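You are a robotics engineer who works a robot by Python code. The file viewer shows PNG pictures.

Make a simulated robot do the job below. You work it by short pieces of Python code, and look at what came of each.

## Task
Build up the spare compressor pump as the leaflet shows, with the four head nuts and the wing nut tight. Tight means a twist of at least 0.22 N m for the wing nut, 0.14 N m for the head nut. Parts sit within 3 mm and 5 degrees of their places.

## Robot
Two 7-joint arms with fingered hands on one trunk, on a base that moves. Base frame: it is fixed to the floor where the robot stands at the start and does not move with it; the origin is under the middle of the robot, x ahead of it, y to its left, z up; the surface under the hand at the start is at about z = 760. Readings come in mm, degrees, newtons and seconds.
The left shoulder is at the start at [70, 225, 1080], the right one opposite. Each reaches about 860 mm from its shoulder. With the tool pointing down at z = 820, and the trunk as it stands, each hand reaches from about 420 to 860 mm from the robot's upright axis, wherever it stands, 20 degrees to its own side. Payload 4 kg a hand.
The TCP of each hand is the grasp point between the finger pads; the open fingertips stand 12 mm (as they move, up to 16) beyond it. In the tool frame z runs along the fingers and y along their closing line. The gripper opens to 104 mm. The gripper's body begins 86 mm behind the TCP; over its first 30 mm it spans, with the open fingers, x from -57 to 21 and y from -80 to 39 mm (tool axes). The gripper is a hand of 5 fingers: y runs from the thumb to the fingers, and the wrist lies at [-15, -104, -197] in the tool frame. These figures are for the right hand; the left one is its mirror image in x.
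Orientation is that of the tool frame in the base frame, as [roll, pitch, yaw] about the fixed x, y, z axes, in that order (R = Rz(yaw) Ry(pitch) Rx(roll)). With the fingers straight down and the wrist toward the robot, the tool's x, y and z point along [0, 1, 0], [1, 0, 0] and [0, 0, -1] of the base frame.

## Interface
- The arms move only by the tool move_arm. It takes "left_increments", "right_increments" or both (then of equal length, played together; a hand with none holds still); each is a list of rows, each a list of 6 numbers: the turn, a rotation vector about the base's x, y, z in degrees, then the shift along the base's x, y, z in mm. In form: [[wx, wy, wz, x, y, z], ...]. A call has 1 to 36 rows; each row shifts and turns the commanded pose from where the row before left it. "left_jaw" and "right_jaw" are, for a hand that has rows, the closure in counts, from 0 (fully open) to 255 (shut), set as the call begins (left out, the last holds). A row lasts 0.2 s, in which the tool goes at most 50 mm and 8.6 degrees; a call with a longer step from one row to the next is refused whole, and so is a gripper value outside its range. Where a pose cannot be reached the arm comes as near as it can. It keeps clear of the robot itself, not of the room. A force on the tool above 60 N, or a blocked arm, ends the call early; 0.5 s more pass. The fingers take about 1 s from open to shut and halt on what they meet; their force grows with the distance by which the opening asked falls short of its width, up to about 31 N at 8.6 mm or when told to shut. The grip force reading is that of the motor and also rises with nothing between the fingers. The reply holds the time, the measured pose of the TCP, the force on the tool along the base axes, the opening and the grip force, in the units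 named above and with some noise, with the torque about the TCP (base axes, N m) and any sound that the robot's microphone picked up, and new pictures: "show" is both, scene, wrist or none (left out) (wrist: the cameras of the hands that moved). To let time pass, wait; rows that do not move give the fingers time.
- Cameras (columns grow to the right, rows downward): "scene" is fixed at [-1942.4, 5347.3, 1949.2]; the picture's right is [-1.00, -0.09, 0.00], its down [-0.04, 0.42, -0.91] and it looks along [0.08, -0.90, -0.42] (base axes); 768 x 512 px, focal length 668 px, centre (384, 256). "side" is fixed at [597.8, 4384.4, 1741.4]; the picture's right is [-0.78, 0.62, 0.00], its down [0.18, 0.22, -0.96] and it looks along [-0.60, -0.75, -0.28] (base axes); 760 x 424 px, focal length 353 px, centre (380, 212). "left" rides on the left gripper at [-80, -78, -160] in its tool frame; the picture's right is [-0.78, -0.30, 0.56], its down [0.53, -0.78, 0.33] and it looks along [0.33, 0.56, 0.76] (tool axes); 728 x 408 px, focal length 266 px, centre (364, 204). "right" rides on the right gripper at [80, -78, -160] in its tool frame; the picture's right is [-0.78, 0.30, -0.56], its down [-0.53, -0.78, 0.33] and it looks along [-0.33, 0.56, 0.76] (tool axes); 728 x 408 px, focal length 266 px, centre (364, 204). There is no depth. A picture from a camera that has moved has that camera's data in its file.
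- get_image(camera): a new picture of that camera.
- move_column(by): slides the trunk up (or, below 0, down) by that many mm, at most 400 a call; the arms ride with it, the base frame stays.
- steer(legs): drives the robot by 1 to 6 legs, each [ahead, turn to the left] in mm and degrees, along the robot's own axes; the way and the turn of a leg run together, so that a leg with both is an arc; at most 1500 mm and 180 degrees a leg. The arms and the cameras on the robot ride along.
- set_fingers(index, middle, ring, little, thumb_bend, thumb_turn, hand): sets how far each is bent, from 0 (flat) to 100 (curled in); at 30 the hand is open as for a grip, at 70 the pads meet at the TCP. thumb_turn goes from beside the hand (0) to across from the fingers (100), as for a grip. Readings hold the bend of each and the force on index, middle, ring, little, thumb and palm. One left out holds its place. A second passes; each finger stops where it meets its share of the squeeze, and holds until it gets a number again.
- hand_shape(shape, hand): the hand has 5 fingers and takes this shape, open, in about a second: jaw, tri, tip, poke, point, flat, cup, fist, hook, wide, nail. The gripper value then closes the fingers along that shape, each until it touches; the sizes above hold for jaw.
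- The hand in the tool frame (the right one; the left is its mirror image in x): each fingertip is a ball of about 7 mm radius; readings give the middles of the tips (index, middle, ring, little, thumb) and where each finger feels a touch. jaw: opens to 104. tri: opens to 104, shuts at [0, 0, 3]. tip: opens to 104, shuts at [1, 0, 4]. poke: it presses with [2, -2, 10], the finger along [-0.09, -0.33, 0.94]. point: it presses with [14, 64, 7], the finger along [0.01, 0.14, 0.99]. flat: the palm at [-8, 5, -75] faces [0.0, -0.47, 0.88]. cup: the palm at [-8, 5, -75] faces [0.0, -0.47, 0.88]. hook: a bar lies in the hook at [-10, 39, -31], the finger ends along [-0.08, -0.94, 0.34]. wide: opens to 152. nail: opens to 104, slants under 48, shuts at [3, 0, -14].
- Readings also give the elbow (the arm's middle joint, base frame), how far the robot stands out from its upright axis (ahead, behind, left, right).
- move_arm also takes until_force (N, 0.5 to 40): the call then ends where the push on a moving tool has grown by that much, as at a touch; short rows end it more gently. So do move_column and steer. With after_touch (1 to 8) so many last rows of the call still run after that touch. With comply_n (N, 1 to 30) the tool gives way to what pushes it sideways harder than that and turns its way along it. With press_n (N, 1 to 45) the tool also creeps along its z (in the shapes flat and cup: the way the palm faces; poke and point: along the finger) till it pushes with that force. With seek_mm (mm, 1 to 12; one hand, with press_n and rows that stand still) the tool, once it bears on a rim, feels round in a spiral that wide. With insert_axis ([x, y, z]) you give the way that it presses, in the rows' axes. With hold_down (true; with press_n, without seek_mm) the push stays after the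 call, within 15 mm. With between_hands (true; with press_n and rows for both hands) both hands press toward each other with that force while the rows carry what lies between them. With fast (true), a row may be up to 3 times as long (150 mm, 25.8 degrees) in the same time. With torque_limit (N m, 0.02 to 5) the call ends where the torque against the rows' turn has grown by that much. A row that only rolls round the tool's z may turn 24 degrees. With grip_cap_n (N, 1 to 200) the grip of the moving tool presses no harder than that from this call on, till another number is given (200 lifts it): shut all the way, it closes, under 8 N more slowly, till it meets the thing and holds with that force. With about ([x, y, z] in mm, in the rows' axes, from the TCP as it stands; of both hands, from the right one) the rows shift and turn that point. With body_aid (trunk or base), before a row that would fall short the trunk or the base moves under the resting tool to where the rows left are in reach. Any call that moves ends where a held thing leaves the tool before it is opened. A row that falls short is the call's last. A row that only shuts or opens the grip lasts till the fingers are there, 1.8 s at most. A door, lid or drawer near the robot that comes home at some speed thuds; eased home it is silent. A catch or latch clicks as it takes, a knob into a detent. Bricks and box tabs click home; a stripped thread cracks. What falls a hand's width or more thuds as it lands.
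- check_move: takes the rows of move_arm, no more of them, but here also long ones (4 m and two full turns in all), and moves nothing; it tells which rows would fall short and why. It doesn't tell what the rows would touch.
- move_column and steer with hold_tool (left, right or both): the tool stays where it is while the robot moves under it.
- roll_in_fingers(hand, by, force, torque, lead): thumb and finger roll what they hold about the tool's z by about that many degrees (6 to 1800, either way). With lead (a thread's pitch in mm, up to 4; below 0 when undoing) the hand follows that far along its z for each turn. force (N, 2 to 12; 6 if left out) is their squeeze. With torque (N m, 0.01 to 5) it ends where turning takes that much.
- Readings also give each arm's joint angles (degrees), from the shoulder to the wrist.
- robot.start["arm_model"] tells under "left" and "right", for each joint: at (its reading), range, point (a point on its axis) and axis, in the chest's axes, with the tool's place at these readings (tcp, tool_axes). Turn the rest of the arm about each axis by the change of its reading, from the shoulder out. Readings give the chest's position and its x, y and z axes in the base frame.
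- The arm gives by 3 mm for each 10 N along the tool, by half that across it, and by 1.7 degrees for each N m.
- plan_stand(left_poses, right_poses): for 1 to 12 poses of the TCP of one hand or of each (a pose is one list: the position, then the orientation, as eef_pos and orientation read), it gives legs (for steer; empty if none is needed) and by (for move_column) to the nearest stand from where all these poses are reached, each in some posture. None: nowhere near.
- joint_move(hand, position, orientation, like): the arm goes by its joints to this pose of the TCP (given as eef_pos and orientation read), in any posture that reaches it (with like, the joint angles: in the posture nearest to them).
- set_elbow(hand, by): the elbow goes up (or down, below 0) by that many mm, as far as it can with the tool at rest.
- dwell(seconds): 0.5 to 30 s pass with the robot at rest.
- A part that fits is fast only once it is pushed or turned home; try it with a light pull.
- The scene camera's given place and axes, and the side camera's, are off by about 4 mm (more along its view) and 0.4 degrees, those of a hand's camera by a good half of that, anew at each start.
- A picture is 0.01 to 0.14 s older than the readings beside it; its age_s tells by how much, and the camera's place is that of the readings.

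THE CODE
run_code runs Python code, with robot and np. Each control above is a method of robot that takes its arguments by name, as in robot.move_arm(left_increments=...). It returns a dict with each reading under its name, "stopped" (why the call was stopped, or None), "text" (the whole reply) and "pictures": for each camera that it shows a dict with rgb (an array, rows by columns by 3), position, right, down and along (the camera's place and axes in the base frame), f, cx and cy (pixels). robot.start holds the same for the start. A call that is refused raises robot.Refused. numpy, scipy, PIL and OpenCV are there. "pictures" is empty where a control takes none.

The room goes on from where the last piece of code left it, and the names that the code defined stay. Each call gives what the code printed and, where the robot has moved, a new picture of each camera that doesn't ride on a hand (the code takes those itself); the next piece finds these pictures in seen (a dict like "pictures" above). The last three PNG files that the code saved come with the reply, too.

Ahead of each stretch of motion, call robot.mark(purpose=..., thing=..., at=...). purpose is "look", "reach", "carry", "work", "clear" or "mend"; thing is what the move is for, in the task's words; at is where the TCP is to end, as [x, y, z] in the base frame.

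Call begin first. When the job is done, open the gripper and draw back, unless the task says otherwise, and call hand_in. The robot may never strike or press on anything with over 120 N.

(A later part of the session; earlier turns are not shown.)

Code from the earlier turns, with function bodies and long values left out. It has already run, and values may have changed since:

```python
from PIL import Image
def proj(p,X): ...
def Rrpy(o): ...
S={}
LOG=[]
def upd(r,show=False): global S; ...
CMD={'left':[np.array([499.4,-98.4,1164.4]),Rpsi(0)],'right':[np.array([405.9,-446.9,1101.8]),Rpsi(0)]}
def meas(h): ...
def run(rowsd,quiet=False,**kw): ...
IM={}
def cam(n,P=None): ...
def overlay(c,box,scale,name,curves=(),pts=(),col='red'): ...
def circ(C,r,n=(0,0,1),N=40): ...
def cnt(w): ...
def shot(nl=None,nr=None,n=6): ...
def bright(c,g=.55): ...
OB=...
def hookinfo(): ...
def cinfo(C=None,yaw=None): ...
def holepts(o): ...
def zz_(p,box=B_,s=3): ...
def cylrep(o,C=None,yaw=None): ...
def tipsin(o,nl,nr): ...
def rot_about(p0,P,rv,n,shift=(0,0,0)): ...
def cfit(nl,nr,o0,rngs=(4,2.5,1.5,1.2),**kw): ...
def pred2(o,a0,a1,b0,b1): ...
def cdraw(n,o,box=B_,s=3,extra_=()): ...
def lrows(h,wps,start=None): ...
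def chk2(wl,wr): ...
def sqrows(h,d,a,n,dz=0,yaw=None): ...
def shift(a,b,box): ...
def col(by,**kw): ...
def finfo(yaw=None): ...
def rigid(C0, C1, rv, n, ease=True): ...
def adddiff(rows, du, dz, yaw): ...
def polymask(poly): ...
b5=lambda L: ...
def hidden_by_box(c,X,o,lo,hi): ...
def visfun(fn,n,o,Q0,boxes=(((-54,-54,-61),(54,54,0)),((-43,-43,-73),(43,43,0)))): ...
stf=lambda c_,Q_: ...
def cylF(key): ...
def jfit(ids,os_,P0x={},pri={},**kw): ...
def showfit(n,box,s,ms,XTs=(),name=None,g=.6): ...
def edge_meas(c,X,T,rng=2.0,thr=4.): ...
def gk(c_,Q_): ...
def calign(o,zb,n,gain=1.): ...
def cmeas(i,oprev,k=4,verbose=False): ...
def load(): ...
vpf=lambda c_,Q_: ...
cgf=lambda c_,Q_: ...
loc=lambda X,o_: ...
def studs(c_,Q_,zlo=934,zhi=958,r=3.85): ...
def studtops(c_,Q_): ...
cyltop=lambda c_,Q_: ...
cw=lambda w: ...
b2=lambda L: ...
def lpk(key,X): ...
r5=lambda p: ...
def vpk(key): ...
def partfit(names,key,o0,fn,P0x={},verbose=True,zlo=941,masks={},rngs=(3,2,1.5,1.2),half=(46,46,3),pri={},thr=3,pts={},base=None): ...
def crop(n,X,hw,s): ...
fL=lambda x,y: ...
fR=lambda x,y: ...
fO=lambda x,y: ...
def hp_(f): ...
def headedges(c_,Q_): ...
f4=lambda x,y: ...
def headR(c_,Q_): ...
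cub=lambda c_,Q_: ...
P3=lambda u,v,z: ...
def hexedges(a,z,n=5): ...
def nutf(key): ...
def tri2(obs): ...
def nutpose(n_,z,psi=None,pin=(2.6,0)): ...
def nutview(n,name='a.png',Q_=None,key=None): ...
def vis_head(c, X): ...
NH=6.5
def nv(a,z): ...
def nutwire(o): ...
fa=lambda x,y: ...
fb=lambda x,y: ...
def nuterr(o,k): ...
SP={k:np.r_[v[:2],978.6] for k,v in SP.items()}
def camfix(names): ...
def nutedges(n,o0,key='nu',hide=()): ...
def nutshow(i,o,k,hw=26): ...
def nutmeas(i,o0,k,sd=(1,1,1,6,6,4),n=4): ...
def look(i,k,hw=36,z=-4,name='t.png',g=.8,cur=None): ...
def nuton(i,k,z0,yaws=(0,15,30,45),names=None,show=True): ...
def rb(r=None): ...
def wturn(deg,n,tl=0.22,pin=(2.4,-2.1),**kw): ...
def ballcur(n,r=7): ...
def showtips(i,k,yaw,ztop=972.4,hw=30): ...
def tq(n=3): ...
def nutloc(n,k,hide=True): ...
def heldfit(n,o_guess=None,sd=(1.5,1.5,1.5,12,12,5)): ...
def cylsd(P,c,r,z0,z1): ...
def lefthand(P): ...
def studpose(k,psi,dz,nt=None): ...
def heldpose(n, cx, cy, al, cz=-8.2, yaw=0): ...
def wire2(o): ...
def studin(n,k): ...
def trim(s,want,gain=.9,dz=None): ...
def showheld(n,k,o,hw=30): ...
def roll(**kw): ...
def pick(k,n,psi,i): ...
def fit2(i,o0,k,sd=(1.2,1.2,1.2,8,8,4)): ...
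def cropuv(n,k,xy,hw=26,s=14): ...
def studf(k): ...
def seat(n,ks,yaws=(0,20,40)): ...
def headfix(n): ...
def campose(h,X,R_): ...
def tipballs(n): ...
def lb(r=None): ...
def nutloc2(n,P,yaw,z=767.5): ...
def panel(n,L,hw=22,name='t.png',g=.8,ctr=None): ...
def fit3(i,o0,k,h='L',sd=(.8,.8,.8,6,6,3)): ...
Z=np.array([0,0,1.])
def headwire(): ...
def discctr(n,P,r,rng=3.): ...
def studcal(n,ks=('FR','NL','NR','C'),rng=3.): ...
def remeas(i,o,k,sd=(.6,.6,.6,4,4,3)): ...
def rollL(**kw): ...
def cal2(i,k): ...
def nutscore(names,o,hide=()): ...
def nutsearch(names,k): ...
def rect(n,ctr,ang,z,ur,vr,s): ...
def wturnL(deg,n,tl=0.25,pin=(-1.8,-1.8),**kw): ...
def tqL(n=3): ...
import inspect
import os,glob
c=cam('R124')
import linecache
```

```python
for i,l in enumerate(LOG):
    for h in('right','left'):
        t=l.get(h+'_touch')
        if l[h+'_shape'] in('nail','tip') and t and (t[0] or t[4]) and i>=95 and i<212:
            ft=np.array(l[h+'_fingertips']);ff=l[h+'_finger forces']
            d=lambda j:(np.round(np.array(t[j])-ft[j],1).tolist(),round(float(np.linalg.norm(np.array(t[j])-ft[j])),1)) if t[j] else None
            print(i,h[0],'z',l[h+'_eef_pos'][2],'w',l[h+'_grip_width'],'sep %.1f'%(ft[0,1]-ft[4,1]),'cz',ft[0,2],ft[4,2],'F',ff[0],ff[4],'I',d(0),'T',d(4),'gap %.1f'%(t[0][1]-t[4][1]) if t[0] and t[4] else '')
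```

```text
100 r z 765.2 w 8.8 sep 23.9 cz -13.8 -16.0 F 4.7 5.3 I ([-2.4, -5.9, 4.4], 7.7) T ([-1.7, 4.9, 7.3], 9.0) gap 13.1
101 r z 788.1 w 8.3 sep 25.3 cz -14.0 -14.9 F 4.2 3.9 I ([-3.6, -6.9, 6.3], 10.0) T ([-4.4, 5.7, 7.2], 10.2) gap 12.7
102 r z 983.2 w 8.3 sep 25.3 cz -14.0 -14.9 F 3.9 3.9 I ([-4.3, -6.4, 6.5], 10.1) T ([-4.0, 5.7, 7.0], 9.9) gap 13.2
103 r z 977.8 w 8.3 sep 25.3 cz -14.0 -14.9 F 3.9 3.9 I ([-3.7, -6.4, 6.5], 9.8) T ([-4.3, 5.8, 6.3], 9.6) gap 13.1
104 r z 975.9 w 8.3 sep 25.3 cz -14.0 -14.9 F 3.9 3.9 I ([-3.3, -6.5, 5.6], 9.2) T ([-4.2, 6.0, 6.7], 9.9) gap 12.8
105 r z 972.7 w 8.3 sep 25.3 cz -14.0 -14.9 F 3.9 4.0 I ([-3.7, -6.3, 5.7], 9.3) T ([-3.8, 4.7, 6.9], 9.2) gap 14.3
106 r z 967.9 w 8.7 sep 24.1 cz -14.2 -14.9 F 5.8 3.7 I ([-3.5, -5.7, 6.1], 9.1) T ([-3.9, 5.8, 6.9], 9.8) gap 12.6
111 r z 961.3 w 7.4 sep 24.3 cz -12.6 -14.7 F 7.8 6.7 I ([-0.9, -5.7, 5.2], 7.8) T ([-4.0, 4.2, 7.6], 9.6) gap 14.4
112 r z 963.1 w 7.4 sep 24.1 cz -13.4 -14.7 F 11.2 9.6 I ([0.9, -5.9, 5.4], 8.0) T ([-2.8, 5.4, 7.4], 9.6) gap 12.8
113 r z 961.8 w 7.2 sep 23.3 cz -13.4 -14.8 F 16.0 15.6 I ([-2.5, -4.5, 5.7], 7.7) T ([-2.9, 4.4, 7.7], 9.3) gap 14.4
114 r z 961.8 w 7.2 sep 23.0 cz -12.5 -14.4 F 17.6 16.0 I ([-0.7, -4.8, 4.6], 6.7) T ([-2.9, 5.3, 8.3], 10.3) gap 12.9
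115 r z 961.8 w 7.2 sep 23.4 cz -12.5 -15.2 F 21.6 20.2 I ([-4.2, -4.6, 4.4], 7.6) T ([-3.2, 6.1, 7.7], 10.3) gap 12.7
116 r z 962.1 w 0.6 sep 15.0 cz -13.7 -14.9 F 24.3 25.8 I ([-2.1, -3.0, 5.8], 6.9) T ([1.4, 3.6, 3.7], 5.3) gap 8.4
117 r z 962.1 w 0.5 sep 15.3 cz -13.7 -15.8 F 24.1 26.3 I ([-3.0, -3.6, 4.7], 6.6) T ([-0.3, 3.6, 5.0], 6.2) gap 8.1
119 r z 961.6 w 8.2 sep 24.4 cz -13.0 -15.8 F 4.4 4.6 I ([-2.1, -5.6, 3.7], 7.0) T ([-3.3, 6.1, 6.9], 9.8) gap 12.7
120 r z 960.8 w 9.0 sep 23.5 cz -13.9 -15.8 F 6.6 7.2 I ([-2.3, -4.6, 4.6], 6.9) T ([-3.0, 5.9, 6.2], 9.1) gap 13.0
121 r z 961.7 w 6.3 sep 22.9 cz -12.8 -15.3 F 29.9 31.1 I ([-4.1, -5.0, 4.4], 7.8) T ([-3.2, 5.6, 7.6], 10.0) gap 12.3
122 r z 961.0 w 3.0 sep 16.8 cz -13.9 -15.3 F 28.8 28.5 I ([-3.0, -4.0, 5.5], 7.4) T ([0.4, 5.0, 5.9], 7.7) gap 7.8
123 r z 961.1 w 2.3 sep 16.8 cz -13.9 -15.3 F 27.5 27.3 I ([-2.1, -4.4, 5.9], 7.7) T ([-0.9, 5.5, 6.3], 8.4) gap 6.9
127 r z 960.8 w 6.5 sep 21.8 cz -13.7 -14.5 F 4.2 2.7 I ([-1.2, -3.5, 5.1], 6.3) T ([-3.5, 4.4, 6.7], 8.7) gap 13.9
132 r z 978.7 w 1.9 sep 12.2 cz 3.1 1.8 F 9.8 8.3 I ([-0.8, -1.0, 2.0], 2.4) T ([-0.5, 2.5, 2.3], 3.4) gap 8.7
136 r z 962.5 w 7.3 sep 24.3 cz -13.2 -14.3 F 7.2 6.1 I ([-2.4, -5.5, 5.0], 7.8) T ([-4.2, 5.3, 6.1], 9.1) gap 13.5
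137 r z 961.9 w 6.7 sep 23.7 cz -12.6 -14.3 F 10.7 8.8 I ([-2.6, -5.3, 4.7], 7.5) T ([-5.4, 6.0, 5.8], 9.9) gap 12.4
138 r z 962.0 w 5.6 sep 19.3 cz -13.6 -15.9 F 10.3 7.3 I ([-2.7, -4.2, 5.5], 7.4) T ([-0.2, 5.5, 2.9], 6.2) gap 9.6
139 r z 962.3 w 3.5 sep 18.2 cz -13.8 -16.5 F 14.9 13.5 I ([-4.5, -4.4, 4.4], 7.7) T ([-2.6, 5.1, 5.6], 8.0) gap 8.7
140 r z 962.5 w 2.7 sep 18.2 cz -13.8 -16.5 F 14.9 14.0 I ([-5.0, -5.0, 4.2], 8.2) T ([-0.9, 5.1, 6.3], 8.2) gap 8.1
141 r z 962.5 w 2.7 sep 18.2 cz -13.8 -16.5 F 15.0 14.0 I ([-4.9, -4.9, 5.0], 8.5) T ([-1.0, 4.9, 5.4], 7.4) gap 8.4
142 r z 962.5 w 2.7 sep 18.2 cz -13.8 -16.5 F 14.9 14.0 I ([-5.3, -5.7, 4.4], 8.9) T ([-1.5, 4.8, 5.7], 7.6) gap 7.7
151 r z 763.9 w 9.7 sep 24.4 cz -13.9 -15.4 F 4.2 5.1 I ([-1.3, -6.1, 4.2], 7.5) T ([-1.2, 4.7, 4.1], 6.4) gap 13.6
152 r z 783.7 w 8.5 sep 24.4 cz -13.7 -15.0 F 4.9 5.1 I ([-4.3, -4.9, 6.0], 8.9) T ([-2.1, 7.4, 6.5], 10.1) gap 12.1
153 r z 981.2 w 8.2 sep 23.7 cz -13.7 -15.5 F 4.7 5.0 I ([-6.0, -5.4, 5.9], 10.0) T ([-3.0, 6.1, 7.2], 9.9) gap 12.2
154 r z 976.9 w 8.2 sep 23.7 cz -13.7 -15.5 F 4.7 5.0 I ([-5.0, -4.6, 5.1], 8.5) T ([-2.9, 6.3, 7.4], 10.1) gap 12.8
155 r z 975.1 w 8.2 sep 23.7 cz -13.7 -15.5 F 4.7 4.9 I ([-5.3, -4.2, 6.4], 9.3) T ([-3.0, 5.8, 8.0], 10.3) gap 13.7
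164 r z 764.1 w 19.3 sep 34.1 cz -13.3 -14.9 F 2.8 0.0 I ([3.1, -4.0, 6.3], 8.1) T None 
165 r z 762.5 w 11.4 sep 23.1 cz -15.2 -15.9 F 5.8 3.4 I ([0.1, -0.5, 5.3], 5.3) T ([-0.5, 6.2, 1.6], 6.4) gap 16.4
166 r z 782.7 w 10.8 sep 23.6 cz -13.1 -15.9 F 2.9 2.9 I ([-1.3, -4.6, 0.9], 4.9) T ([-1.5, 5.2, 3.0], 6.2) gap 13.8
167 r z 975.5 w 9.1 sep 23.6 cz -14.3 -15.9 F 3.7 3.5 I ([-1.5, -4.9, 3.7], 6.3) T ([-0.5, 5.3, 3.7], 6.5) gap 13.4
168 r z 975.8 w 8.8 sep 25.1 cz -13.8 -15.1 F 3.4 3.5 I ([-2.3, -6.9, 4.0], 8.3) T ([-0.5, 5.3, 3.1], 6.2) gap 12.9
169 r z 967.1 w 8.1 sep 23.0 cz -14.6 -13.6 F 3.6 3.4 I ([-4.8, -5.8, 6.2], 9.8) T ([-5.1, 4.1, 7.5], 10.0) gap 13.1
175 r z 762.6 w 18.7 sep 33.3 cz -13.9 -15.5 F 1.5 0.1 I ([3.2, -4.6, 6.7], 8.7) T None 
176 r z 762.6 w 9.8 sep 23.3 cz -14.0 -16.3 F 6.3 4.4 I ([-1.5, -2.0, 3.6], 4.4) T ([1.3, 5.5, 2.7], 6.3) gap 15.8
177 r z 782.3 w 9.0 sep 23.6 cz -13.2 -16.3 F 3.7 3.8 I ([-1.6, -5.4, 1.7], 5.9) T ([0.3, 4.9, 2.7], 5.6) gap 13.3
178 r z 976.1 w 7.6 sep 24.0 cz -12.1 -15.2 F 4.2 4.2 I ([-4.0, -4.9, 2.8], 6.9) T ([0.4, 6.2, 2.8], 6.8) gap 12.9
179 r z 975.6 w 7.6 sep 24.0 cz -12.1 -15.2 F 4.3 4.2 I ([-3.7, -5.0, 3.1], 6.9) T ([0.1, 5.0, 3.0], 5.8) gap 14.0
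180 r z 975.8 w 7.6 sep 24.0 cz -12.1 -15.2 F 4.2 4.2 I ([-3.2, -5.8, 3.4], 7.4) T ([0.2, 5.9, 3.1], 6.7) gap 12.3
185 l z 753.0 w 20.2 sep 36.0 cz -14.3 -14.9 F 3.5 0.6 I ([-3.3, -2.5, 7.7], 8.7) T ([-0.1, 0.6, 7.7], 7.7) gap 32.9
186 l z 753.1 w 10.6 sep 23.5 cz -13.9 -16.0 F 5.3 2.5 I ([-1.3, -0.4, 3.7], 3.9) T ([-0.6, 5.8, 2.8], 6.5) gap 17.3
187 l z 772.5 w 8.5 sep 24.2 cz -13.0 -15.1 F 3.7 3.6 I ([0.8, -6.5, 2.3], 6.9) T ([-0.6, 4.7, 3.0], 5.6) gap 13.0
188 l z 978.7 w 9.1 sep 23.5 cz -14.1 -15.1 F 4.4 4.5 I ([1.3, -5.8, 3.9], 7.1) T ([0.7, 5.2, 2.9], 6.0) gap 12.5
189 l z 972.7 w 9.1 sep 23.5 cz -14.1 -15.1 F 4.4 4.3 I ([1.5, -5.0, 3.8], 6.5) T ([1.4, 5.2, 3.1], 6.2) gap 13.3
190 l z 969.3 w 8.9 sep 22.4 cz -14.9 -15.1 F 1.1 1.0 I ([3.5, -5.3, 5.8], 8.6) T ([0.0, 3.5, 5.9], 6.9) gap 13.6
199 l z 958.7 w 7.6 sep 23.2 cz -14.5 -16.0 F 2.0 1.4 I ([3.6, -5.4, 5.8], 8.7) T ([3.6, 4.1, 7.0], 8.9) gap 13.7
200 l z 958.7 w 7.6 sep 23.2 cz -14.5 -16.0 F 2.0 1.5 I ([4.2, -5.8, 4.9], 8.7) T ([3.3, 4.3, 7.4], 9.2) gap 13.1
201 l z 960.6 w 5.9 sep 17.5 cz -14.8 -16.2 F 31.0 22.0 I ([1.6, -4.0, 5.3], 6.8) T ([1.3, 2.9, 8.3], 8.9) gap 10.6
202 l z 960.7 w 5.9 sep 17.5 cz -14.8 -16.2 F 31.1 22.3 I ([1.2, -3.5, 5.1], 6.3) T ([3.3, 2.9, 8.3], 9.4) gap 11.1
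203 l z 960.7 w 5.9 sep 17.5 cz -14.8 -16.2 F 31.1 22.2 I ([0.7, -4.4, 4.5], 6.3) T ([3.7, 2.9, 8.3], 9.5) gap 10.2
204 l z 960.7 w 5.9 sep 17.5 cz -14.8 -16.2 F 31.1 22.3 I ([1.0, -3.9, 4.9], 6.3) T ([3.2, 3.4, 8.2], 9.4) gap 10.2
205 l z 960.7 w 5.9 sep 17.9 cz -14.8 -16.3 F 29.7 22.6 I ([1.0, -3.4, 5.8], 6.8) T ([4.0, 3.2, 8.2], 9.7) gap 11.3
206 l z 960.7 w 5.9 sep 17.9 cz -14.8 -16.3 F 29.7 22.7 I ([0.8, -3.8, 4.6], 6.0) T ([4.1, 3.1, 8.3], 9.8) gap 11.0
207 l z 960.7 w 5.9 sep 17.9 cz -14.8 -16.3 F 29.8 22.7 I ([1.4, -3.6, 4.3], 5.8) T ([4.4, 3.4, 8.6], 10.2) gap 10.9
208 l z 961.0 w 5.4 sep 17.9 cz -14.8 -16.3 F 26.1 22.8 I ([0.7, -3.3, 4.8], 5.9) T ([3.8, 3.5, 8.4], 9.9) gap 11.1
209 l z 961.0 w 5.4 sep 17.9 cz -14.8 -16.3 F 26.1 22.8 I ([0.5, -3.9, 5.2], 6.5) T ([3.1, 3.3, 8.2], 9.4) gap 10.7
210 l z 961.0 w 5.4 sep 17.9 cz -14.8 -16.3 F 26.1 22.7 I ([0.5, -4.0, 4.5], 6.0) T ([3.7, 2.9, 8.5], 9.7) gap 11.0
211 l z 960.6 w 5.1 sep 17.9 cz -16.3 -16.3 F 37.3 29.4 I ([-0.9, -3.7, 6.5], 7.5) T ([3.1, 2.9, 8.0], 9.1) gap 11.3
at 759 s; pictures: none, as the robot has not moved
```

```python
for i,l in enumerate(LOG):
    for h,k in(('right','FR'),('left','FL')):
        t=l.get(h+'_touch')
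        if t and (t[0] or t[4]) and ((h=='right' and 105<=i<=142) or (h=='left' and 188<=i<=215)):
            R_=Rrpy(l[h+'_orientation']);p=np.array(l[h+'_eef_pos']);ax=(np.r_[SP[k][:2]+[.4,1.5],p[2]]-p)@R_
            f=lambda j:'(%.1f,%.1f, z%.1f)'%(t[j][0],t[j][1],p[2]-t[j][2]) if t[j] else None
            ft=l[h+'_fingertips'];ff=l[h+'_finger forces']
            print(i,l[h+'_shape'],'z',p[2],'yaw',l[h+'_orientation'][2],'ax',np.round(ax[:2],1),'I',f(0),'T',f(4),'F',ff[0],ff[4],'Fz',l[h+'_contact_force'][2],'tips',ft[0],ft[4])
print(LOG[130]['right_fingertips'],LOG[130]['right_bend'],LOG[132]['right_bend'],LOG[121]['right_bend'],LOG[103]['right_bend'])
```

```text
105 nail z 972.7 yaw 117.7 ax [1.2 0.8] I (-0.9,5.2, z981.0) T (-0.9,-9.1, z980.7) F 3.9 4.0 Fz -0.1 tips [2.8, 11.5, -14.0] [2.9, -13.8, -14.9]
106 nail z 967.9 yaw 117.7 ax [ 1.6 -1.2] I (-1.1,4.5, z976.0) T (-1.5,-8.1, z975.9) F 5.8 3.7 Fz 2.0 tips [2.4, 10.2, -14.2] [2.4, -13.9, -14.9]
111 nail z 961.3 yaw 117.7 ax [ 3.1 -1.3] I (1.3,5.0, z968.7) T (-1.3,-9.4, z968.4) F 7.8 6.7 Fz 1.9 tips [2.2, 10.7, -12.6] [2.7, -13.6, -14.7]
112 nail z 963.1 yaw 117.6 ax [ 3.3 -1.4] I (5.3,4.6, z971.1) T (-0.1,-8.2, z970.4) F 11.2 9.6 Fz 1.8 tips [4.4, 10.5, -13.4] [2.7, -13.6, -14.7]
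113 nail z 961.8 yaw 117.7 ax [ 2.9 -0.4] I (0.2,5.3, z969.5) T (-1.1,-9.1, z968.9) F 16.0 15.6 Fz 1.9 tips [2.7, 9.8, -13.4] [1.8, -13.5, -14.8]
114 nail z 961.8 yaw 117.7 ax [ 3.3 -0.3] I (3.2,5.1, z969.7) T (-0.4,-7.8, z967.9) F 17.6 16.0 Fz 3.5 tips [3.9, 9.9, -12.5] [2.5, -13.1, -14.4]
115 nail z 961.8 yaw 117.7 ax [ 3.  -0.3] I (-0.3,5.3, z969.9) T (-0.8,-7.4, z969.3) F 21.6 20.2 Fz 3.6 tips [3.9, 9.9, -12.5] [2.4, -13.5, -15.2]
116 nail z 962.1 yaw 105.8 ax [ 3.2 -1. ] I (1.9,2.5, z970.0) T (1.8,-5.9, z973.3) F 24.3 25.8 Fz 4.5 tips [4.0, 5.5, -13.7] [0.4, -9.5, -14.9]
117 nail z 962.1 yaw 98.0 ax [ 3.3 -1.2] I (1.0,1.9, z971.1) T (0.7,-6.2, z972.9) F 24.1 26.3 Fz 5.3 tips [4.0, 5.5, -13.7] [1.0, -9.8, -15.8]
119 nail z 961.6 yaw 117.8 ax [ 2.8 -0.3] I (0.9,4.7, z970.9) T (-1.4,-8.0, z970.5) F 4.4 4.6 Fz 2.0 tips [3.0, 10.3, -13.0] [1.9, -14.1, -15.8]
120 nail z 960.8 yaw 117.6 ax [ 2.  -1.1] I (1.4,4.8, z970.1) T (-1.1,-8.2, z970.4) F 6.6 7.2 Fz 6.2 tips [3.7, 9.4, -13.9] [1.9, -14.1, -15.8]
121 nail z 961.7 yaw 117.6 ax [ 3.  -0.3] I (0.0,4.8, z970.1) T (-1.5,-7.5, z969.4) F 29.9 31.1 Fz 8.7 tips [4.1, 9.8, -12.8] [1.7, -13.1, -15.3]
122 nail z 961.0 yaw 109.7 ax [ 2.4 -3. ] I (1.6,2.3, z969.4) T (2.7,-5.5, z970.4) F 28.8 28.5 Fz 12.4 tips [4.6, 6.3, -13.9] [2.3, -10.5, -15.3]
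123 nail z 961.1 yaw 101.6 ax [ 2.8 -0.6] I (2.5,1.9, z969.1) T (1.4,-5.0, z970.1) F 27.5 27.3 Fz 13.0 tips [4.6, 6.3, -13.9] [2.3, -10.5, -15.3]
127 nail z 960.8 yaw 117.5 ax [ 1.4 -1.8] I (2.6,4.9, z969.4) T (-1.4,-9.0, z968.6) F 4.2 2.7 Fz 2.7 tips [3.8, 8.4, -13.7] [2.1, -13.4, -14.5]
132 tip z 978.7 yaw 117.5 ax [ 1.2 -0.7] I (1.4,3.9, z973.6) T (-0.7,-4.8, z974.6) F 9.8 8.3 Fz 5.2 tips [2.2, 4.9, 3.1] [-0.2, -7.3, 1.8]
136 nail z 962.5 yaw 117.5 ax [ 2.4 -0.6] I (1.6,5.1, z970.7) T (-0.9,-8.4, z970.7) F 7.2 6.1 Fz 2.0 tips [4.0, 10.6, -13.2] [3.3, -13.7, -14.3]
137 nail z 961.9 yaw 117.5 ax [ 2. -1.] I (2.2,4.7, z969.8) T (-2.1,-7.7, z970.4) F 10.7 8.8 Fz 2.5 tips [4.8, 10.0, -12.6] [3.3, -13.7, -14.3]
138 nail z 962.0 yaw 117.5 ax [ 2.  -1.5] I (4.5,4.0, z970.1) T (2.5,-5.6, z975.0) F 10.3 7.3 Fz -1.5 tips [7.2, 8.2, -13.6] [2.7, -11.1, -15.9]
139 nail z 962.3 yaw 117.7 ax [ 0.9 -2. ] I (0.2,2.7, z971.7) T (-0.5,-6.0, z973.2) F 14.9 13.5 Fz 2.8 tips [4.7, 7.1, -13.8] [2.1, -11.1, -16.5]
140 nail z 962.5 yaw 112.9 ax [ 0.9 -1.9] I (-0.3,2.1, z972.1) T (1.2,-6.0, z972.7) F 14.9 14.0 Fz 2.9 tips [4.7, 7.1, -13.8] [2.1, -11.1, -16.5]
141 nail z 962.5 yaw 112.9 ax [ 1.1 -1.9] I (-0.2,2.2, z971.3) T (1.1,-6.2, z973.6) F 15.0 14.0 Fz 2.2 tips [4.7, 7.1, -13.8] [2.1, -11.1, -16.5]
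142 nail z 962.5 yaw 112.9 ax [ 1.1 -1.9] I (-0.6,1.4, z971.9) T (0.6,-6.3, z973.3) F 14.9 14.0 Fz 2.9 tips [4.7, 7.1, -13.8] [2.1, -11.1, -16.5]
188 nail z 978.7 yaw 59.8 ax [-3.2 -1. ] I (-1.0,4.7, z988.9) T (-2.7,-7.8, z990.9) F 4.4 4.5 Fz -0.8 tips [-2.3, 10.5, -14.1] [-3.4, -13.0, -15.1]
189 nail z 972.7 yaw 59.7 ax [-1.6  0.4] I (-0.8,5.5, z983.0) T (-2.0,-7.8, z984.7) F 4.4 4.3 Fz -0.4 tips [-2.3, 10.5, -14.1] [-3.4, -13.0, -15.1]
190 nail z 969.3 yaw 59.9 ax [-3.3 -0.1] I (-1.5,4.1, z978.4) T (-3.4,-9.5, z978.5) F 1.1 1.0 Fz 1.8 tips [-5.0, 9.4, -14.9] [-3.4, -13.0, -15.1]
199 nail z 958.7 yaw 48.7 ax [-1.  -2.3] I (0.0,5.0, z967.4) T (1.6,-8.7, z967.7) F 2.0 1.4 Fz 6.1 tips [-3.6, 10.4, -14.5] [-2.0, -12.8, -16.0]
200 nail z 958.7 yaw 48.7 ax [-1.  -2.4] I (0.6,4.6, z968.3) T (1.3,-8.5, z967.3) F 2.0 1.5 Fz 8.2 tips [-3.6, 10.4, -14.5] [-2.0, -12.8, -16.0]
201 nail z 960.6 yaw 48.8 ax [-1.5 -1.5] I (-2.6,2.7, z970.1) T (-2.1,-7.9, z968.5) F 31.0 22.0 Fz 14.8 tips [-4.2, 6.7, -14.8] [-3.4, -10.8, -16.2]
202 nail z 960.7 yaw 42.0 ax [-1.6 -1.5] I (-3.0,3.2, z970.4) T (-0.1,-7.9, z968.6) F 31.1 22.3 Fz 13.3 tips [-4.2, 6.7, -14.8] [-3.4, -10.8, -16.2]
203 nail z 960.7 yaw 41.9 ax [-1.6 -1.5] I (-3.5,2.3, z971.0) T (0.3,-7.9, z968.6) F 31.1 22.2 Fz 13.9 tips [-4.2, 6.7, -14.8] [-3.4, -10.8, -16.2]
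204 nail z 960.7 yaw 41.9 ax [-1.6 -1.5] I (-3.2,2.8, z970.6) T (-0.2,-7.4, z968.7) F 31.1 22.3 Fz 14.3 tips [-4.2, 6.7, -14.8] [-3.4, -10.8, -16.2]
205 nail z 960.7 yaw 34.8 ax [-1.9 -1.5] I (-3.2,3.3, z969.7) T (-0.1,-8.0, z968.8) F 29.7 22.6 Fz 15.6 tips [-4.2, 6.7, -14.8] [-4.1, -11.2, -16.3]
206 nail z 960.7 yaw 34.8 ax [-1.9 -1.5] I (-3.4,2.9, z970.9) T (0.0,-8.1, z968.7) F 29.7 22.7 Fz 14.0 tips [-4.2, 6.7, -14.8] [-4.1, -11.2, -16.3]
207 nail z 960.7 yaw 34.8 ax [-1.9 -1.5] I (-2.8,3.1, z971.2) T (0.3,-7.8, z968.4) F 29.8 22.7 Fz 14.4 tips [-4.2, 6.7, -14.8] [-4.1, -11.2, -16.3]
208 nail z 961.0 yaw 28.0 ax [-1.9 -2.1] I (-3.5,3.4, z971.0) T (-0.3,-7.7, z968.9) F 26.1 22.8 Fz 12.5 tips [-4.2, 6.7, -14.8] [-4.1, -11.2, -16.3]
209 nail z 961.0 yaw 28.0 ax [-1.9 -2.1] I (-3.7,2.8, z970.6) T (-1.0,-7.9, z969.1) F 26.1 22.8 Fz 13.9 tips [-4.2, 6.7, -14.8] [-4.1, -11.2, -16.3]
210 nail z 961.0 yaw 28.1 ax [-1.9 -2.1] I (-3.7,2.7, z971.3) T (-0.4,-8.3, z968.8) F 26.1 22.7 Fz 13.7 tips [-4.2, 6.7, -14.8] [-4.1, -11.2, -16.3]
211 nail z 960.6 yaw 21.1 ax [-2.2 -2.3] I (-4.5,3.0, z970.4) T (-1.0,-8.3, z968.9) F 37.3 29.4 Fz 17.9 tips [-3.6, 6.7, -16.3] [-4.1, -11.2, -16.3]
212 nail z 960.6 yaw 21.0 ax [-2.2 -2.3] I (-4.4,2.4, z969.8) T (-0.6,-8.5, z969.0) F 37.5 29.5 Fz 16.6 tips [-3.6, 6.7, -16.3] [-4.1, -11.2, -16.3]
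213 nail z 960.6 yaw 21.0 ax [-2.2 -2.3] I (-4.4,3.3, z970.5) T (-1.0,-7.5, z969.0) F 37.4 29.4 Fz 17.8 tips [-3.6, 6.7, -16.3] [-4.1, -11.2, -16.3]
214 nail z 960.6 yaw 21.0 ax [-2.2 -2.3] I (-4.0,2.9, z971.1) T (-0.9,-7.3, z968.7) F 37.5 29.4 Fz 17.9 tips [-3.6, 6.7, -16.3] [-4.1, -11.2, -16.3]
215 nail z 960.6 yaw 21.0 ax [-2.2 -2.3] I (-3.9,3.3, z971.1) T (-1.4,-8.5, z968.1) F 37.3 29.4 Fz 17.5 tips [-3.6, 6.7, -16.3] [-4.1, -11.2, -16.3]
[[0.3, 17.8, 4.8], [-8.8, -4.4, -47.3], [-24.7, -6.4, -55.5], [-36.0, -7.8, -62.4], [0.5, -19.1, 3.2]] [60.0, 93.0, 95.0, 96.0, 62.0, 100.0] [70.0, 99.0, 100.0, 100.0, 69.0, 100.0] [74.0, 100.0, 100.0, 100.0, 50.0, 100.0] [74.0, 100.0, 100.0, 100.0, 50.0, 100.0]
at 759 s; pictures: none, as the robot has not moved
```

```python
robot.mark(purpose='clear',thing='head nut 4',at=[588,-385,976])
p,R_=meas('left');P=p+R_@[-2.5,-1.7,0]
rows=[[0,0,0,0,0,4.],[0,0,0,0,0,4.],[0,0,0,0,0,5.],[0,0,0,0,0,5.]]+rot_about(p,P,[0,0,32],5,shift=(0,0,5))
run({'left':rows},left_jaw=cnt(16),quiet=True);lb();CMD['left']=meas('left')
upd(robot.dwell(seconds=0.5));lb()
s=cal2(125,'FL');print(s)
o=nutsearch(['L125'],'FL');o2=nutsearch(['R125'],'FL');nutsearch(['L125','R125'],'FL')
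look(125,'FL',hw=26,z=-6)
```

```text
>> left joints allow a turn about the tool's z of: [30.0, -50.0]
t 761.1 pos [587.9, -383.7, 970.6] yaw [179.7, -0.1, 52.7] F [0.6, 0.0, -1.1] T [0.0, -0.03, -0.03] w 15.3 gf 0.0 [0.0, 0.0, 0.1, 0.1, 0.1, 0.0] 
   tips [-3.4, 15.1, -12.6] [-2.5, -15.8, -15.3] touch None
t 761.6 pos [588.8, -383.7, 970.9] yaw [-180.0, 0.0, 52.7] F [0.3, -0.2, 0.3] T [0.01, 0.01, 0.03] w 15.3 gf 0.0 [0.1, 0.0, 0.0, 0.0, 0.1, 0.0] 
   tips [-3.4, 15.1, -12.6] [-2.5, -15.8, -15.3] touch None
FR [ 9.6  0.  -0.8] NL [15.8  0.6 -1.4] NR [18.3 -0.2 -1.2] 
 L125 [-0.3 -0.8  0.2  0.   0.  -0.1] res [ 0.1  0.1 -0.3 -0.   0.1 -0. ]
FR [11.  -0.8  0. ] NL [12.8 -2.6  0.2] NR [16.3 -1.6  0.8] 
 R125 [ 0.4 -0.2 -0.4 -0.1  0.  -0.1] res [-0.   0.   0.1  0.1 -0.1 -0.1]
L125 stud top in tool [-2.5 -2.1 -6.8] cam corr [-0.3 -0.8  0.2  0.   0.  -0.1]
[-2.5 -2.1 -6.8]
FL ['L125'] [ 13.7 970.1  42. ]
FL ['R125'] [ 28.4 971.9  18. ]
FL ['L125', 'R125'] [ 18.2 972.1   6. ]
at 762 s; pictures: scene, side, t.png
```

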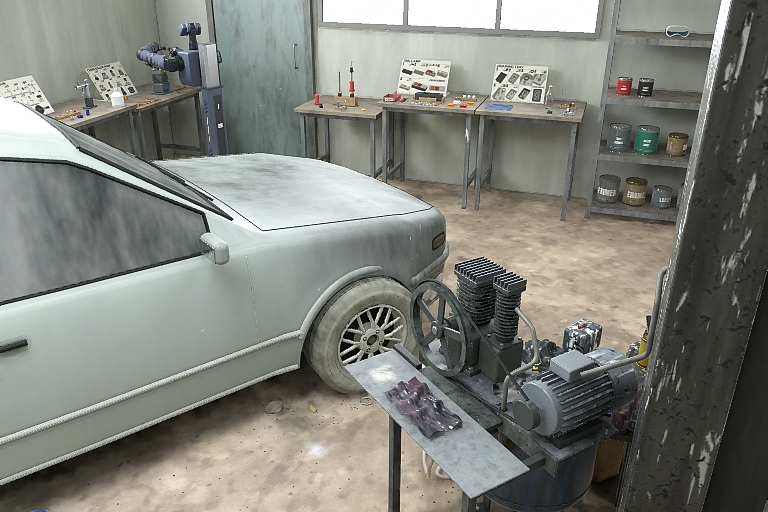

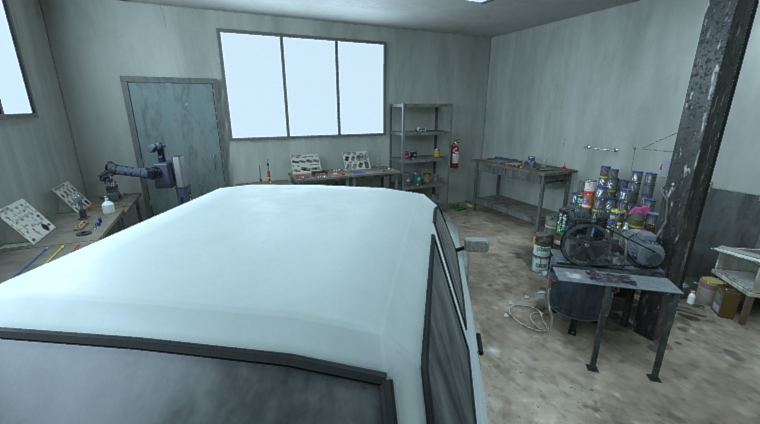

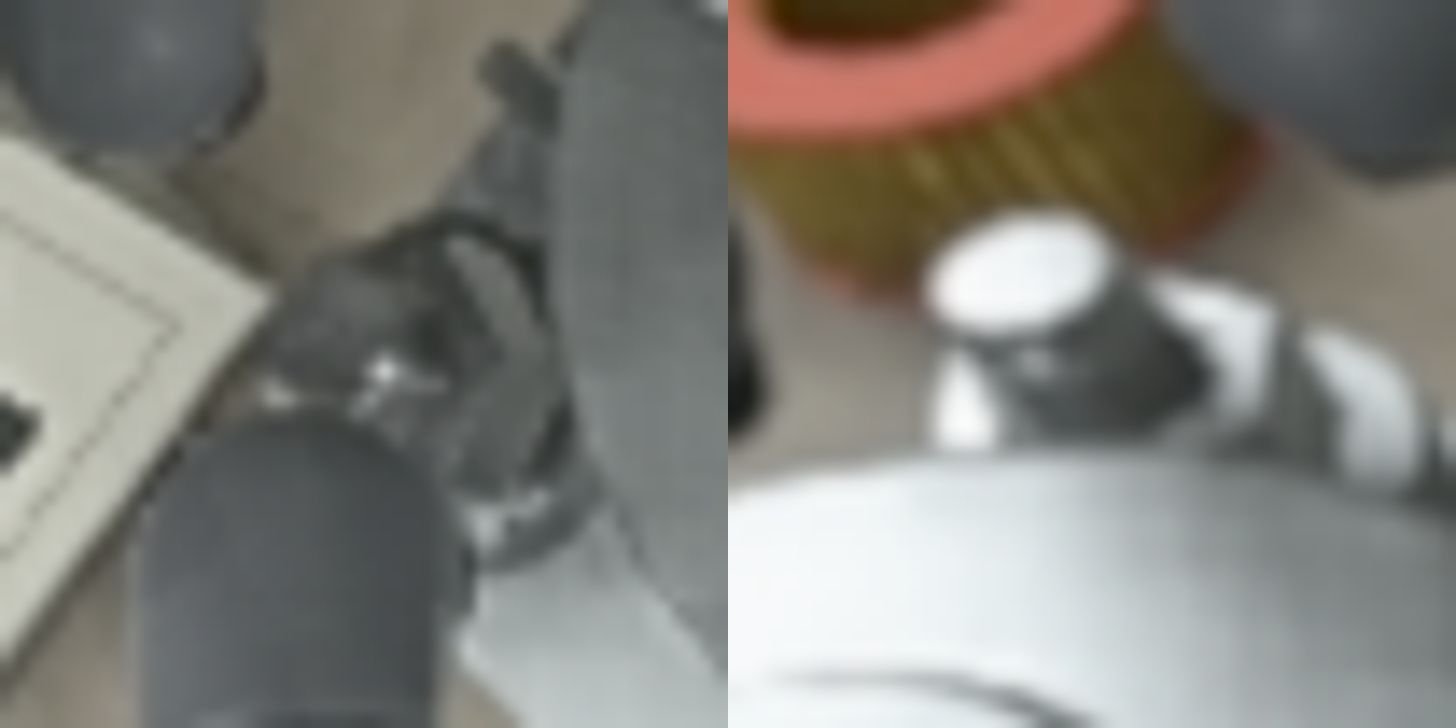

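```python
W_=Image.new('RGB',(1500,1000))
for j,n in enumerate(('L121','L125','L124')):
  if n=='L124': IM[n]['d']=np.array([0,-1.,0,0,0,0]);studcal(n,ks=('FR','NL','NR'),rng=4)
  for a_ in(0,1):
    c=cam(n);u,v=proj(c,SP['FL']+[0,0,-8]).astype(int);hw=20
    overlay(bright(c,.55),(u-hw,v-hw,u+hw,v+hw),12,'t.png',[(w_,'red') for w_ in nutwire(np.r_[SP['FL'][:2],972.2,0,0,18])[:8]]+[(circ(np.r_[SP['FL'][:2],965.9],9,Z),'cyan'),(circ(SP['FL'],3.1,Z),'cyan')] if a_ else []);W_.paste(Image.open('t.png'),(500*j,500*a_))
W_.save('t.png')
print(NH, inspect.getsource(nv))
```

```text
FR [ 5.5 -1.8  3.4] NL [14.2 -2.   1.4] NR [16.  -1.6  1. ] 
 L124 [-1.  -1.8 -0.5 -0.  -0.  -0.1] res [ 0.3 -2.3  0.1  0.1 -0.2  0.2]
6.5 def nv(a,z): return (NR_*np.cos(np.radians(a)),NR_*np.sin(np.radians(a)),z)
at 762 s; pictures: t.png
```

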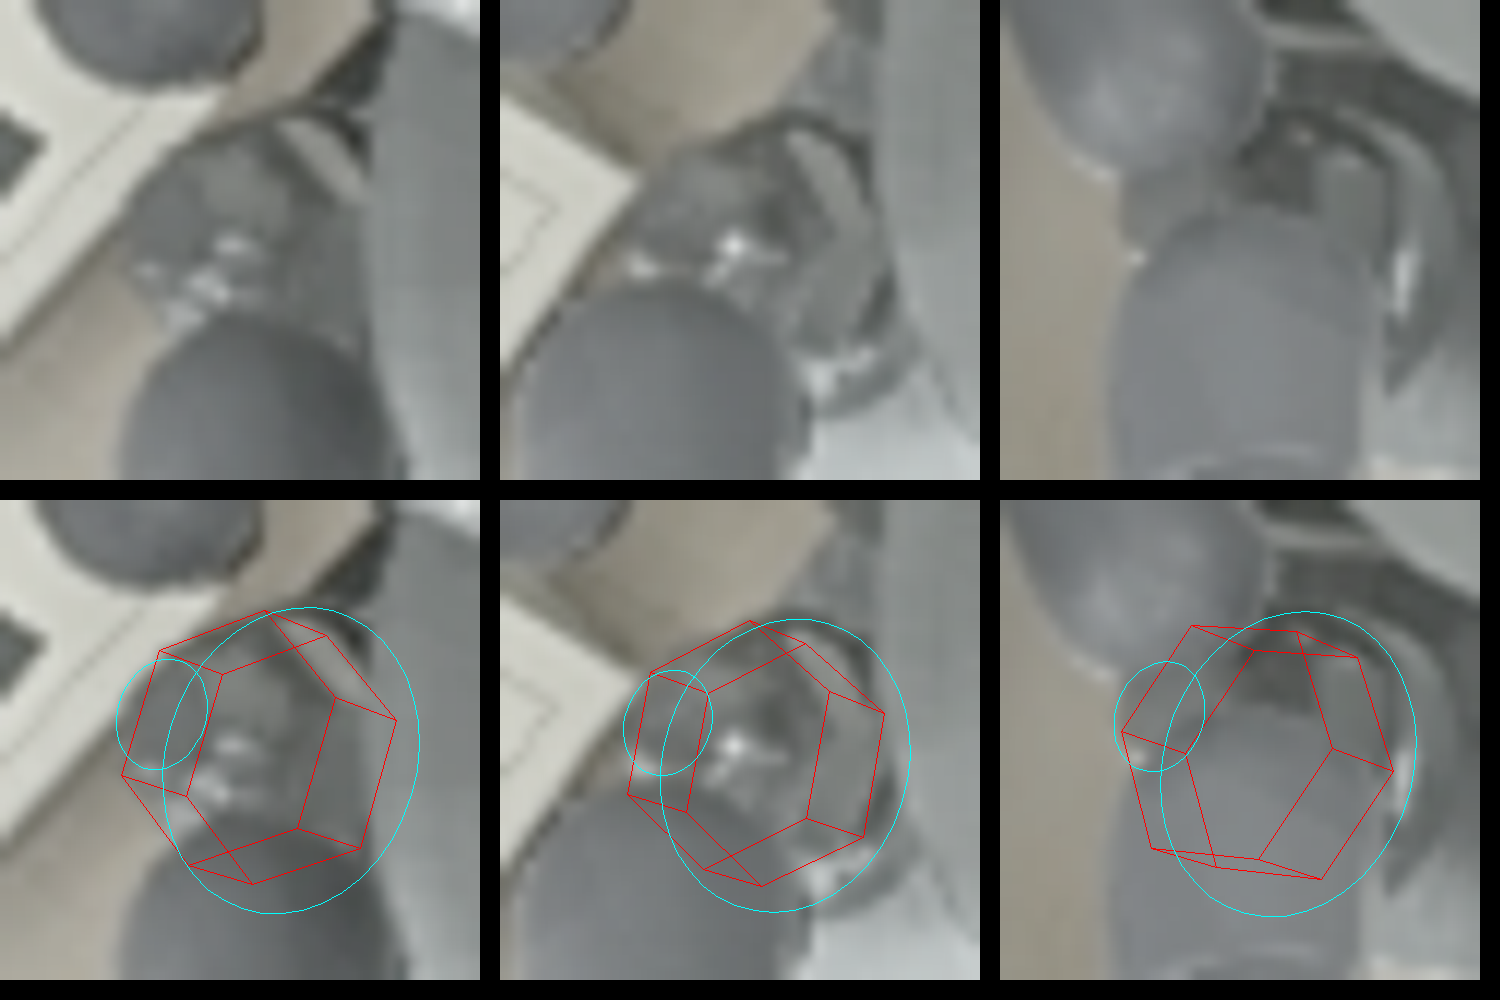

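```python
W_=Image.new('RGB',(1600,1200))
for j,y in enumerate((None,10,2,-6)):
  for a_,n in enumerate(('L125','R125','R121')):
    c=cam(n);u,v=proj(c,SP['FL']+[0,0,-8]).astype(int);hw=18 if n[0]=='L' else 14
    o=np.r_[SP['FL'][:2],972.2,0,0,(y if n!='R121' else y+8) if y is not None else 0]
    overlay(bright(c,.6 if n[0]=='L' else 1.),(u-hw,v-hw,u+hw,v+hw),400//(2*hw),'t.png',[(w_,'red') for w_ in nutwire(o)[:8]] if y is not None else []);W_.paste(Image.open('t.png'),(400*j,400*a_))
W_.save('t.png')
for n in('L121','L125'):
    print(n,[(y,round(nutscore([n],np.r_[SP['FL'][:2],972.2,0,0,y]),1)) for y in range(-21,39,3)])
```

```text
L121 [(-21, np.float64(12.6)), (-18, np.float64(12.3)), (-15, np.float64(12.6)), (-12, np.float64(12.2)), (-9, np.float64(12.5)), (-6, np.float64(13.0)), (-3, np.float64(13.1)), (0, np.float64(13.4)), (3, np.float64(13.1)), (6, np.float64(13.2)), (9, np.float64(14.0)), (12, np.float64(14.3)), (15, np.float64(14.1)), (18, np.float64(13.8)), (21, np.float64(14.3)), (24, np.float64(13.5)), (27, np.float64(12.8)), (30, np.float64(11.6)), (33, np.float64(11.8)), (36, np.float64(11.8))]
L125 [(-21, np.float64(10.2)), (-18, np.float64(10.5)), (-15, np.float64(11.0)), (-12, np.float64(10.5)), (-9, np.float64(10.6)), (-6, np.float64(11.1)), (-3, np.float64(12.3)), (0, np.float64(12.7)), (3, np.float64(13.0)), (6, np.float64(12.8)), (9, np.float64(12.5)), (12, np.float64(11.7)), (15, np.float64(11.2)), (18, np.float64(10.7)), (21, np.float64(10.4)), (24, np.float64(9.7)), (27, np.float64(9.8)), (30, np.float64(9.6)), (33, np.float64(9.9)), (36, np.float64(10.1))]
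at 762 s; pictures: t.png
```

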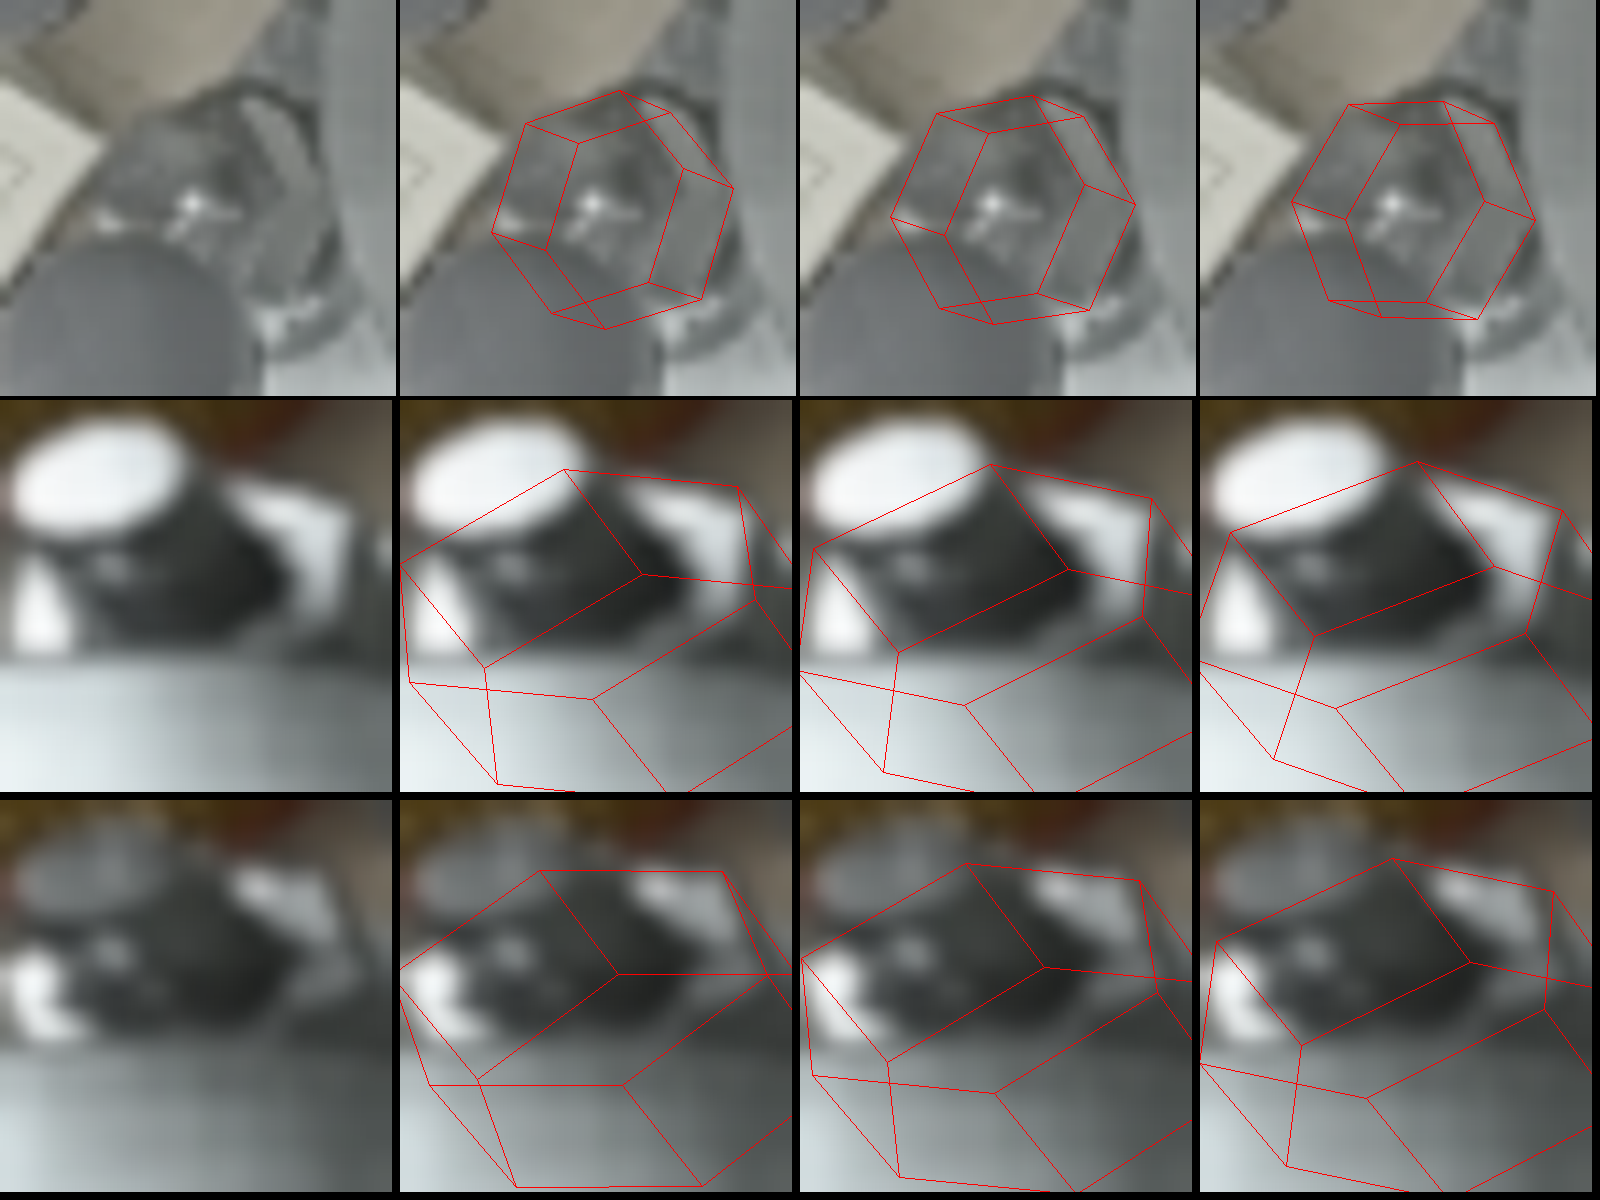

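```python
robot.mark(purpose='work',thing='head nut 4',at=[588,-383.5,958.5])
p,R_=CMD['left'];P=p+R_@[-2.5,-2.1,0]
run({'left':rot_about(p,P,[0,0,9],3,shift=(0,0,-12.6))},quiet=True);lb()
s=cal2(126,'FL');print(s)
look(126,'FL',hw=26,z=-6)
```

```text
>> left joints allow a turn about the tool's z of: [40.0, -50.0]
t 762.4 pos [587.0, -384.1, 958.8] yaw [180.0, 0.1, 61.7] F [-0.3, -0.5, 0.6] T [-0.03, -0.01, -0.04] w 15.3 gf 0.1 [0.0, 0.0, 0.1, 0.1, 0.0, 0.0] 
   tips [-3.4, 15.1, -12.6] [-2.5, -15.8, -15.3] touch None
FR [13.3  0.2 -1. ] NL [ 6.   0.8 -2.2] NR [19.6 -0.4 -2. ] 
 L126 [-0.6 -0.6  0.6  0.   0.  -0.1] res [-0.   0.1 -0.2 -0.   0.2  0. ]
FR [ 9.4 -0.2 -0.6] NL [11.   0.2  0.6] NR [16.4 -0.2  0.4] 
 R126 [ 0.4 -0.2 -0.5  0.   0.1 -0.1] res [-0.   0.7 -0.1 -0.1  0.1 -0.1]
L126 stud top in tool [ -2.2  -1.8 -19.2] cam corr [-0.6 -0.6  0.6  0.   0.  -0.1]
[ -2.2  -1.8 -19.2]
at 763 s; pictures: scene, side, t.png
```

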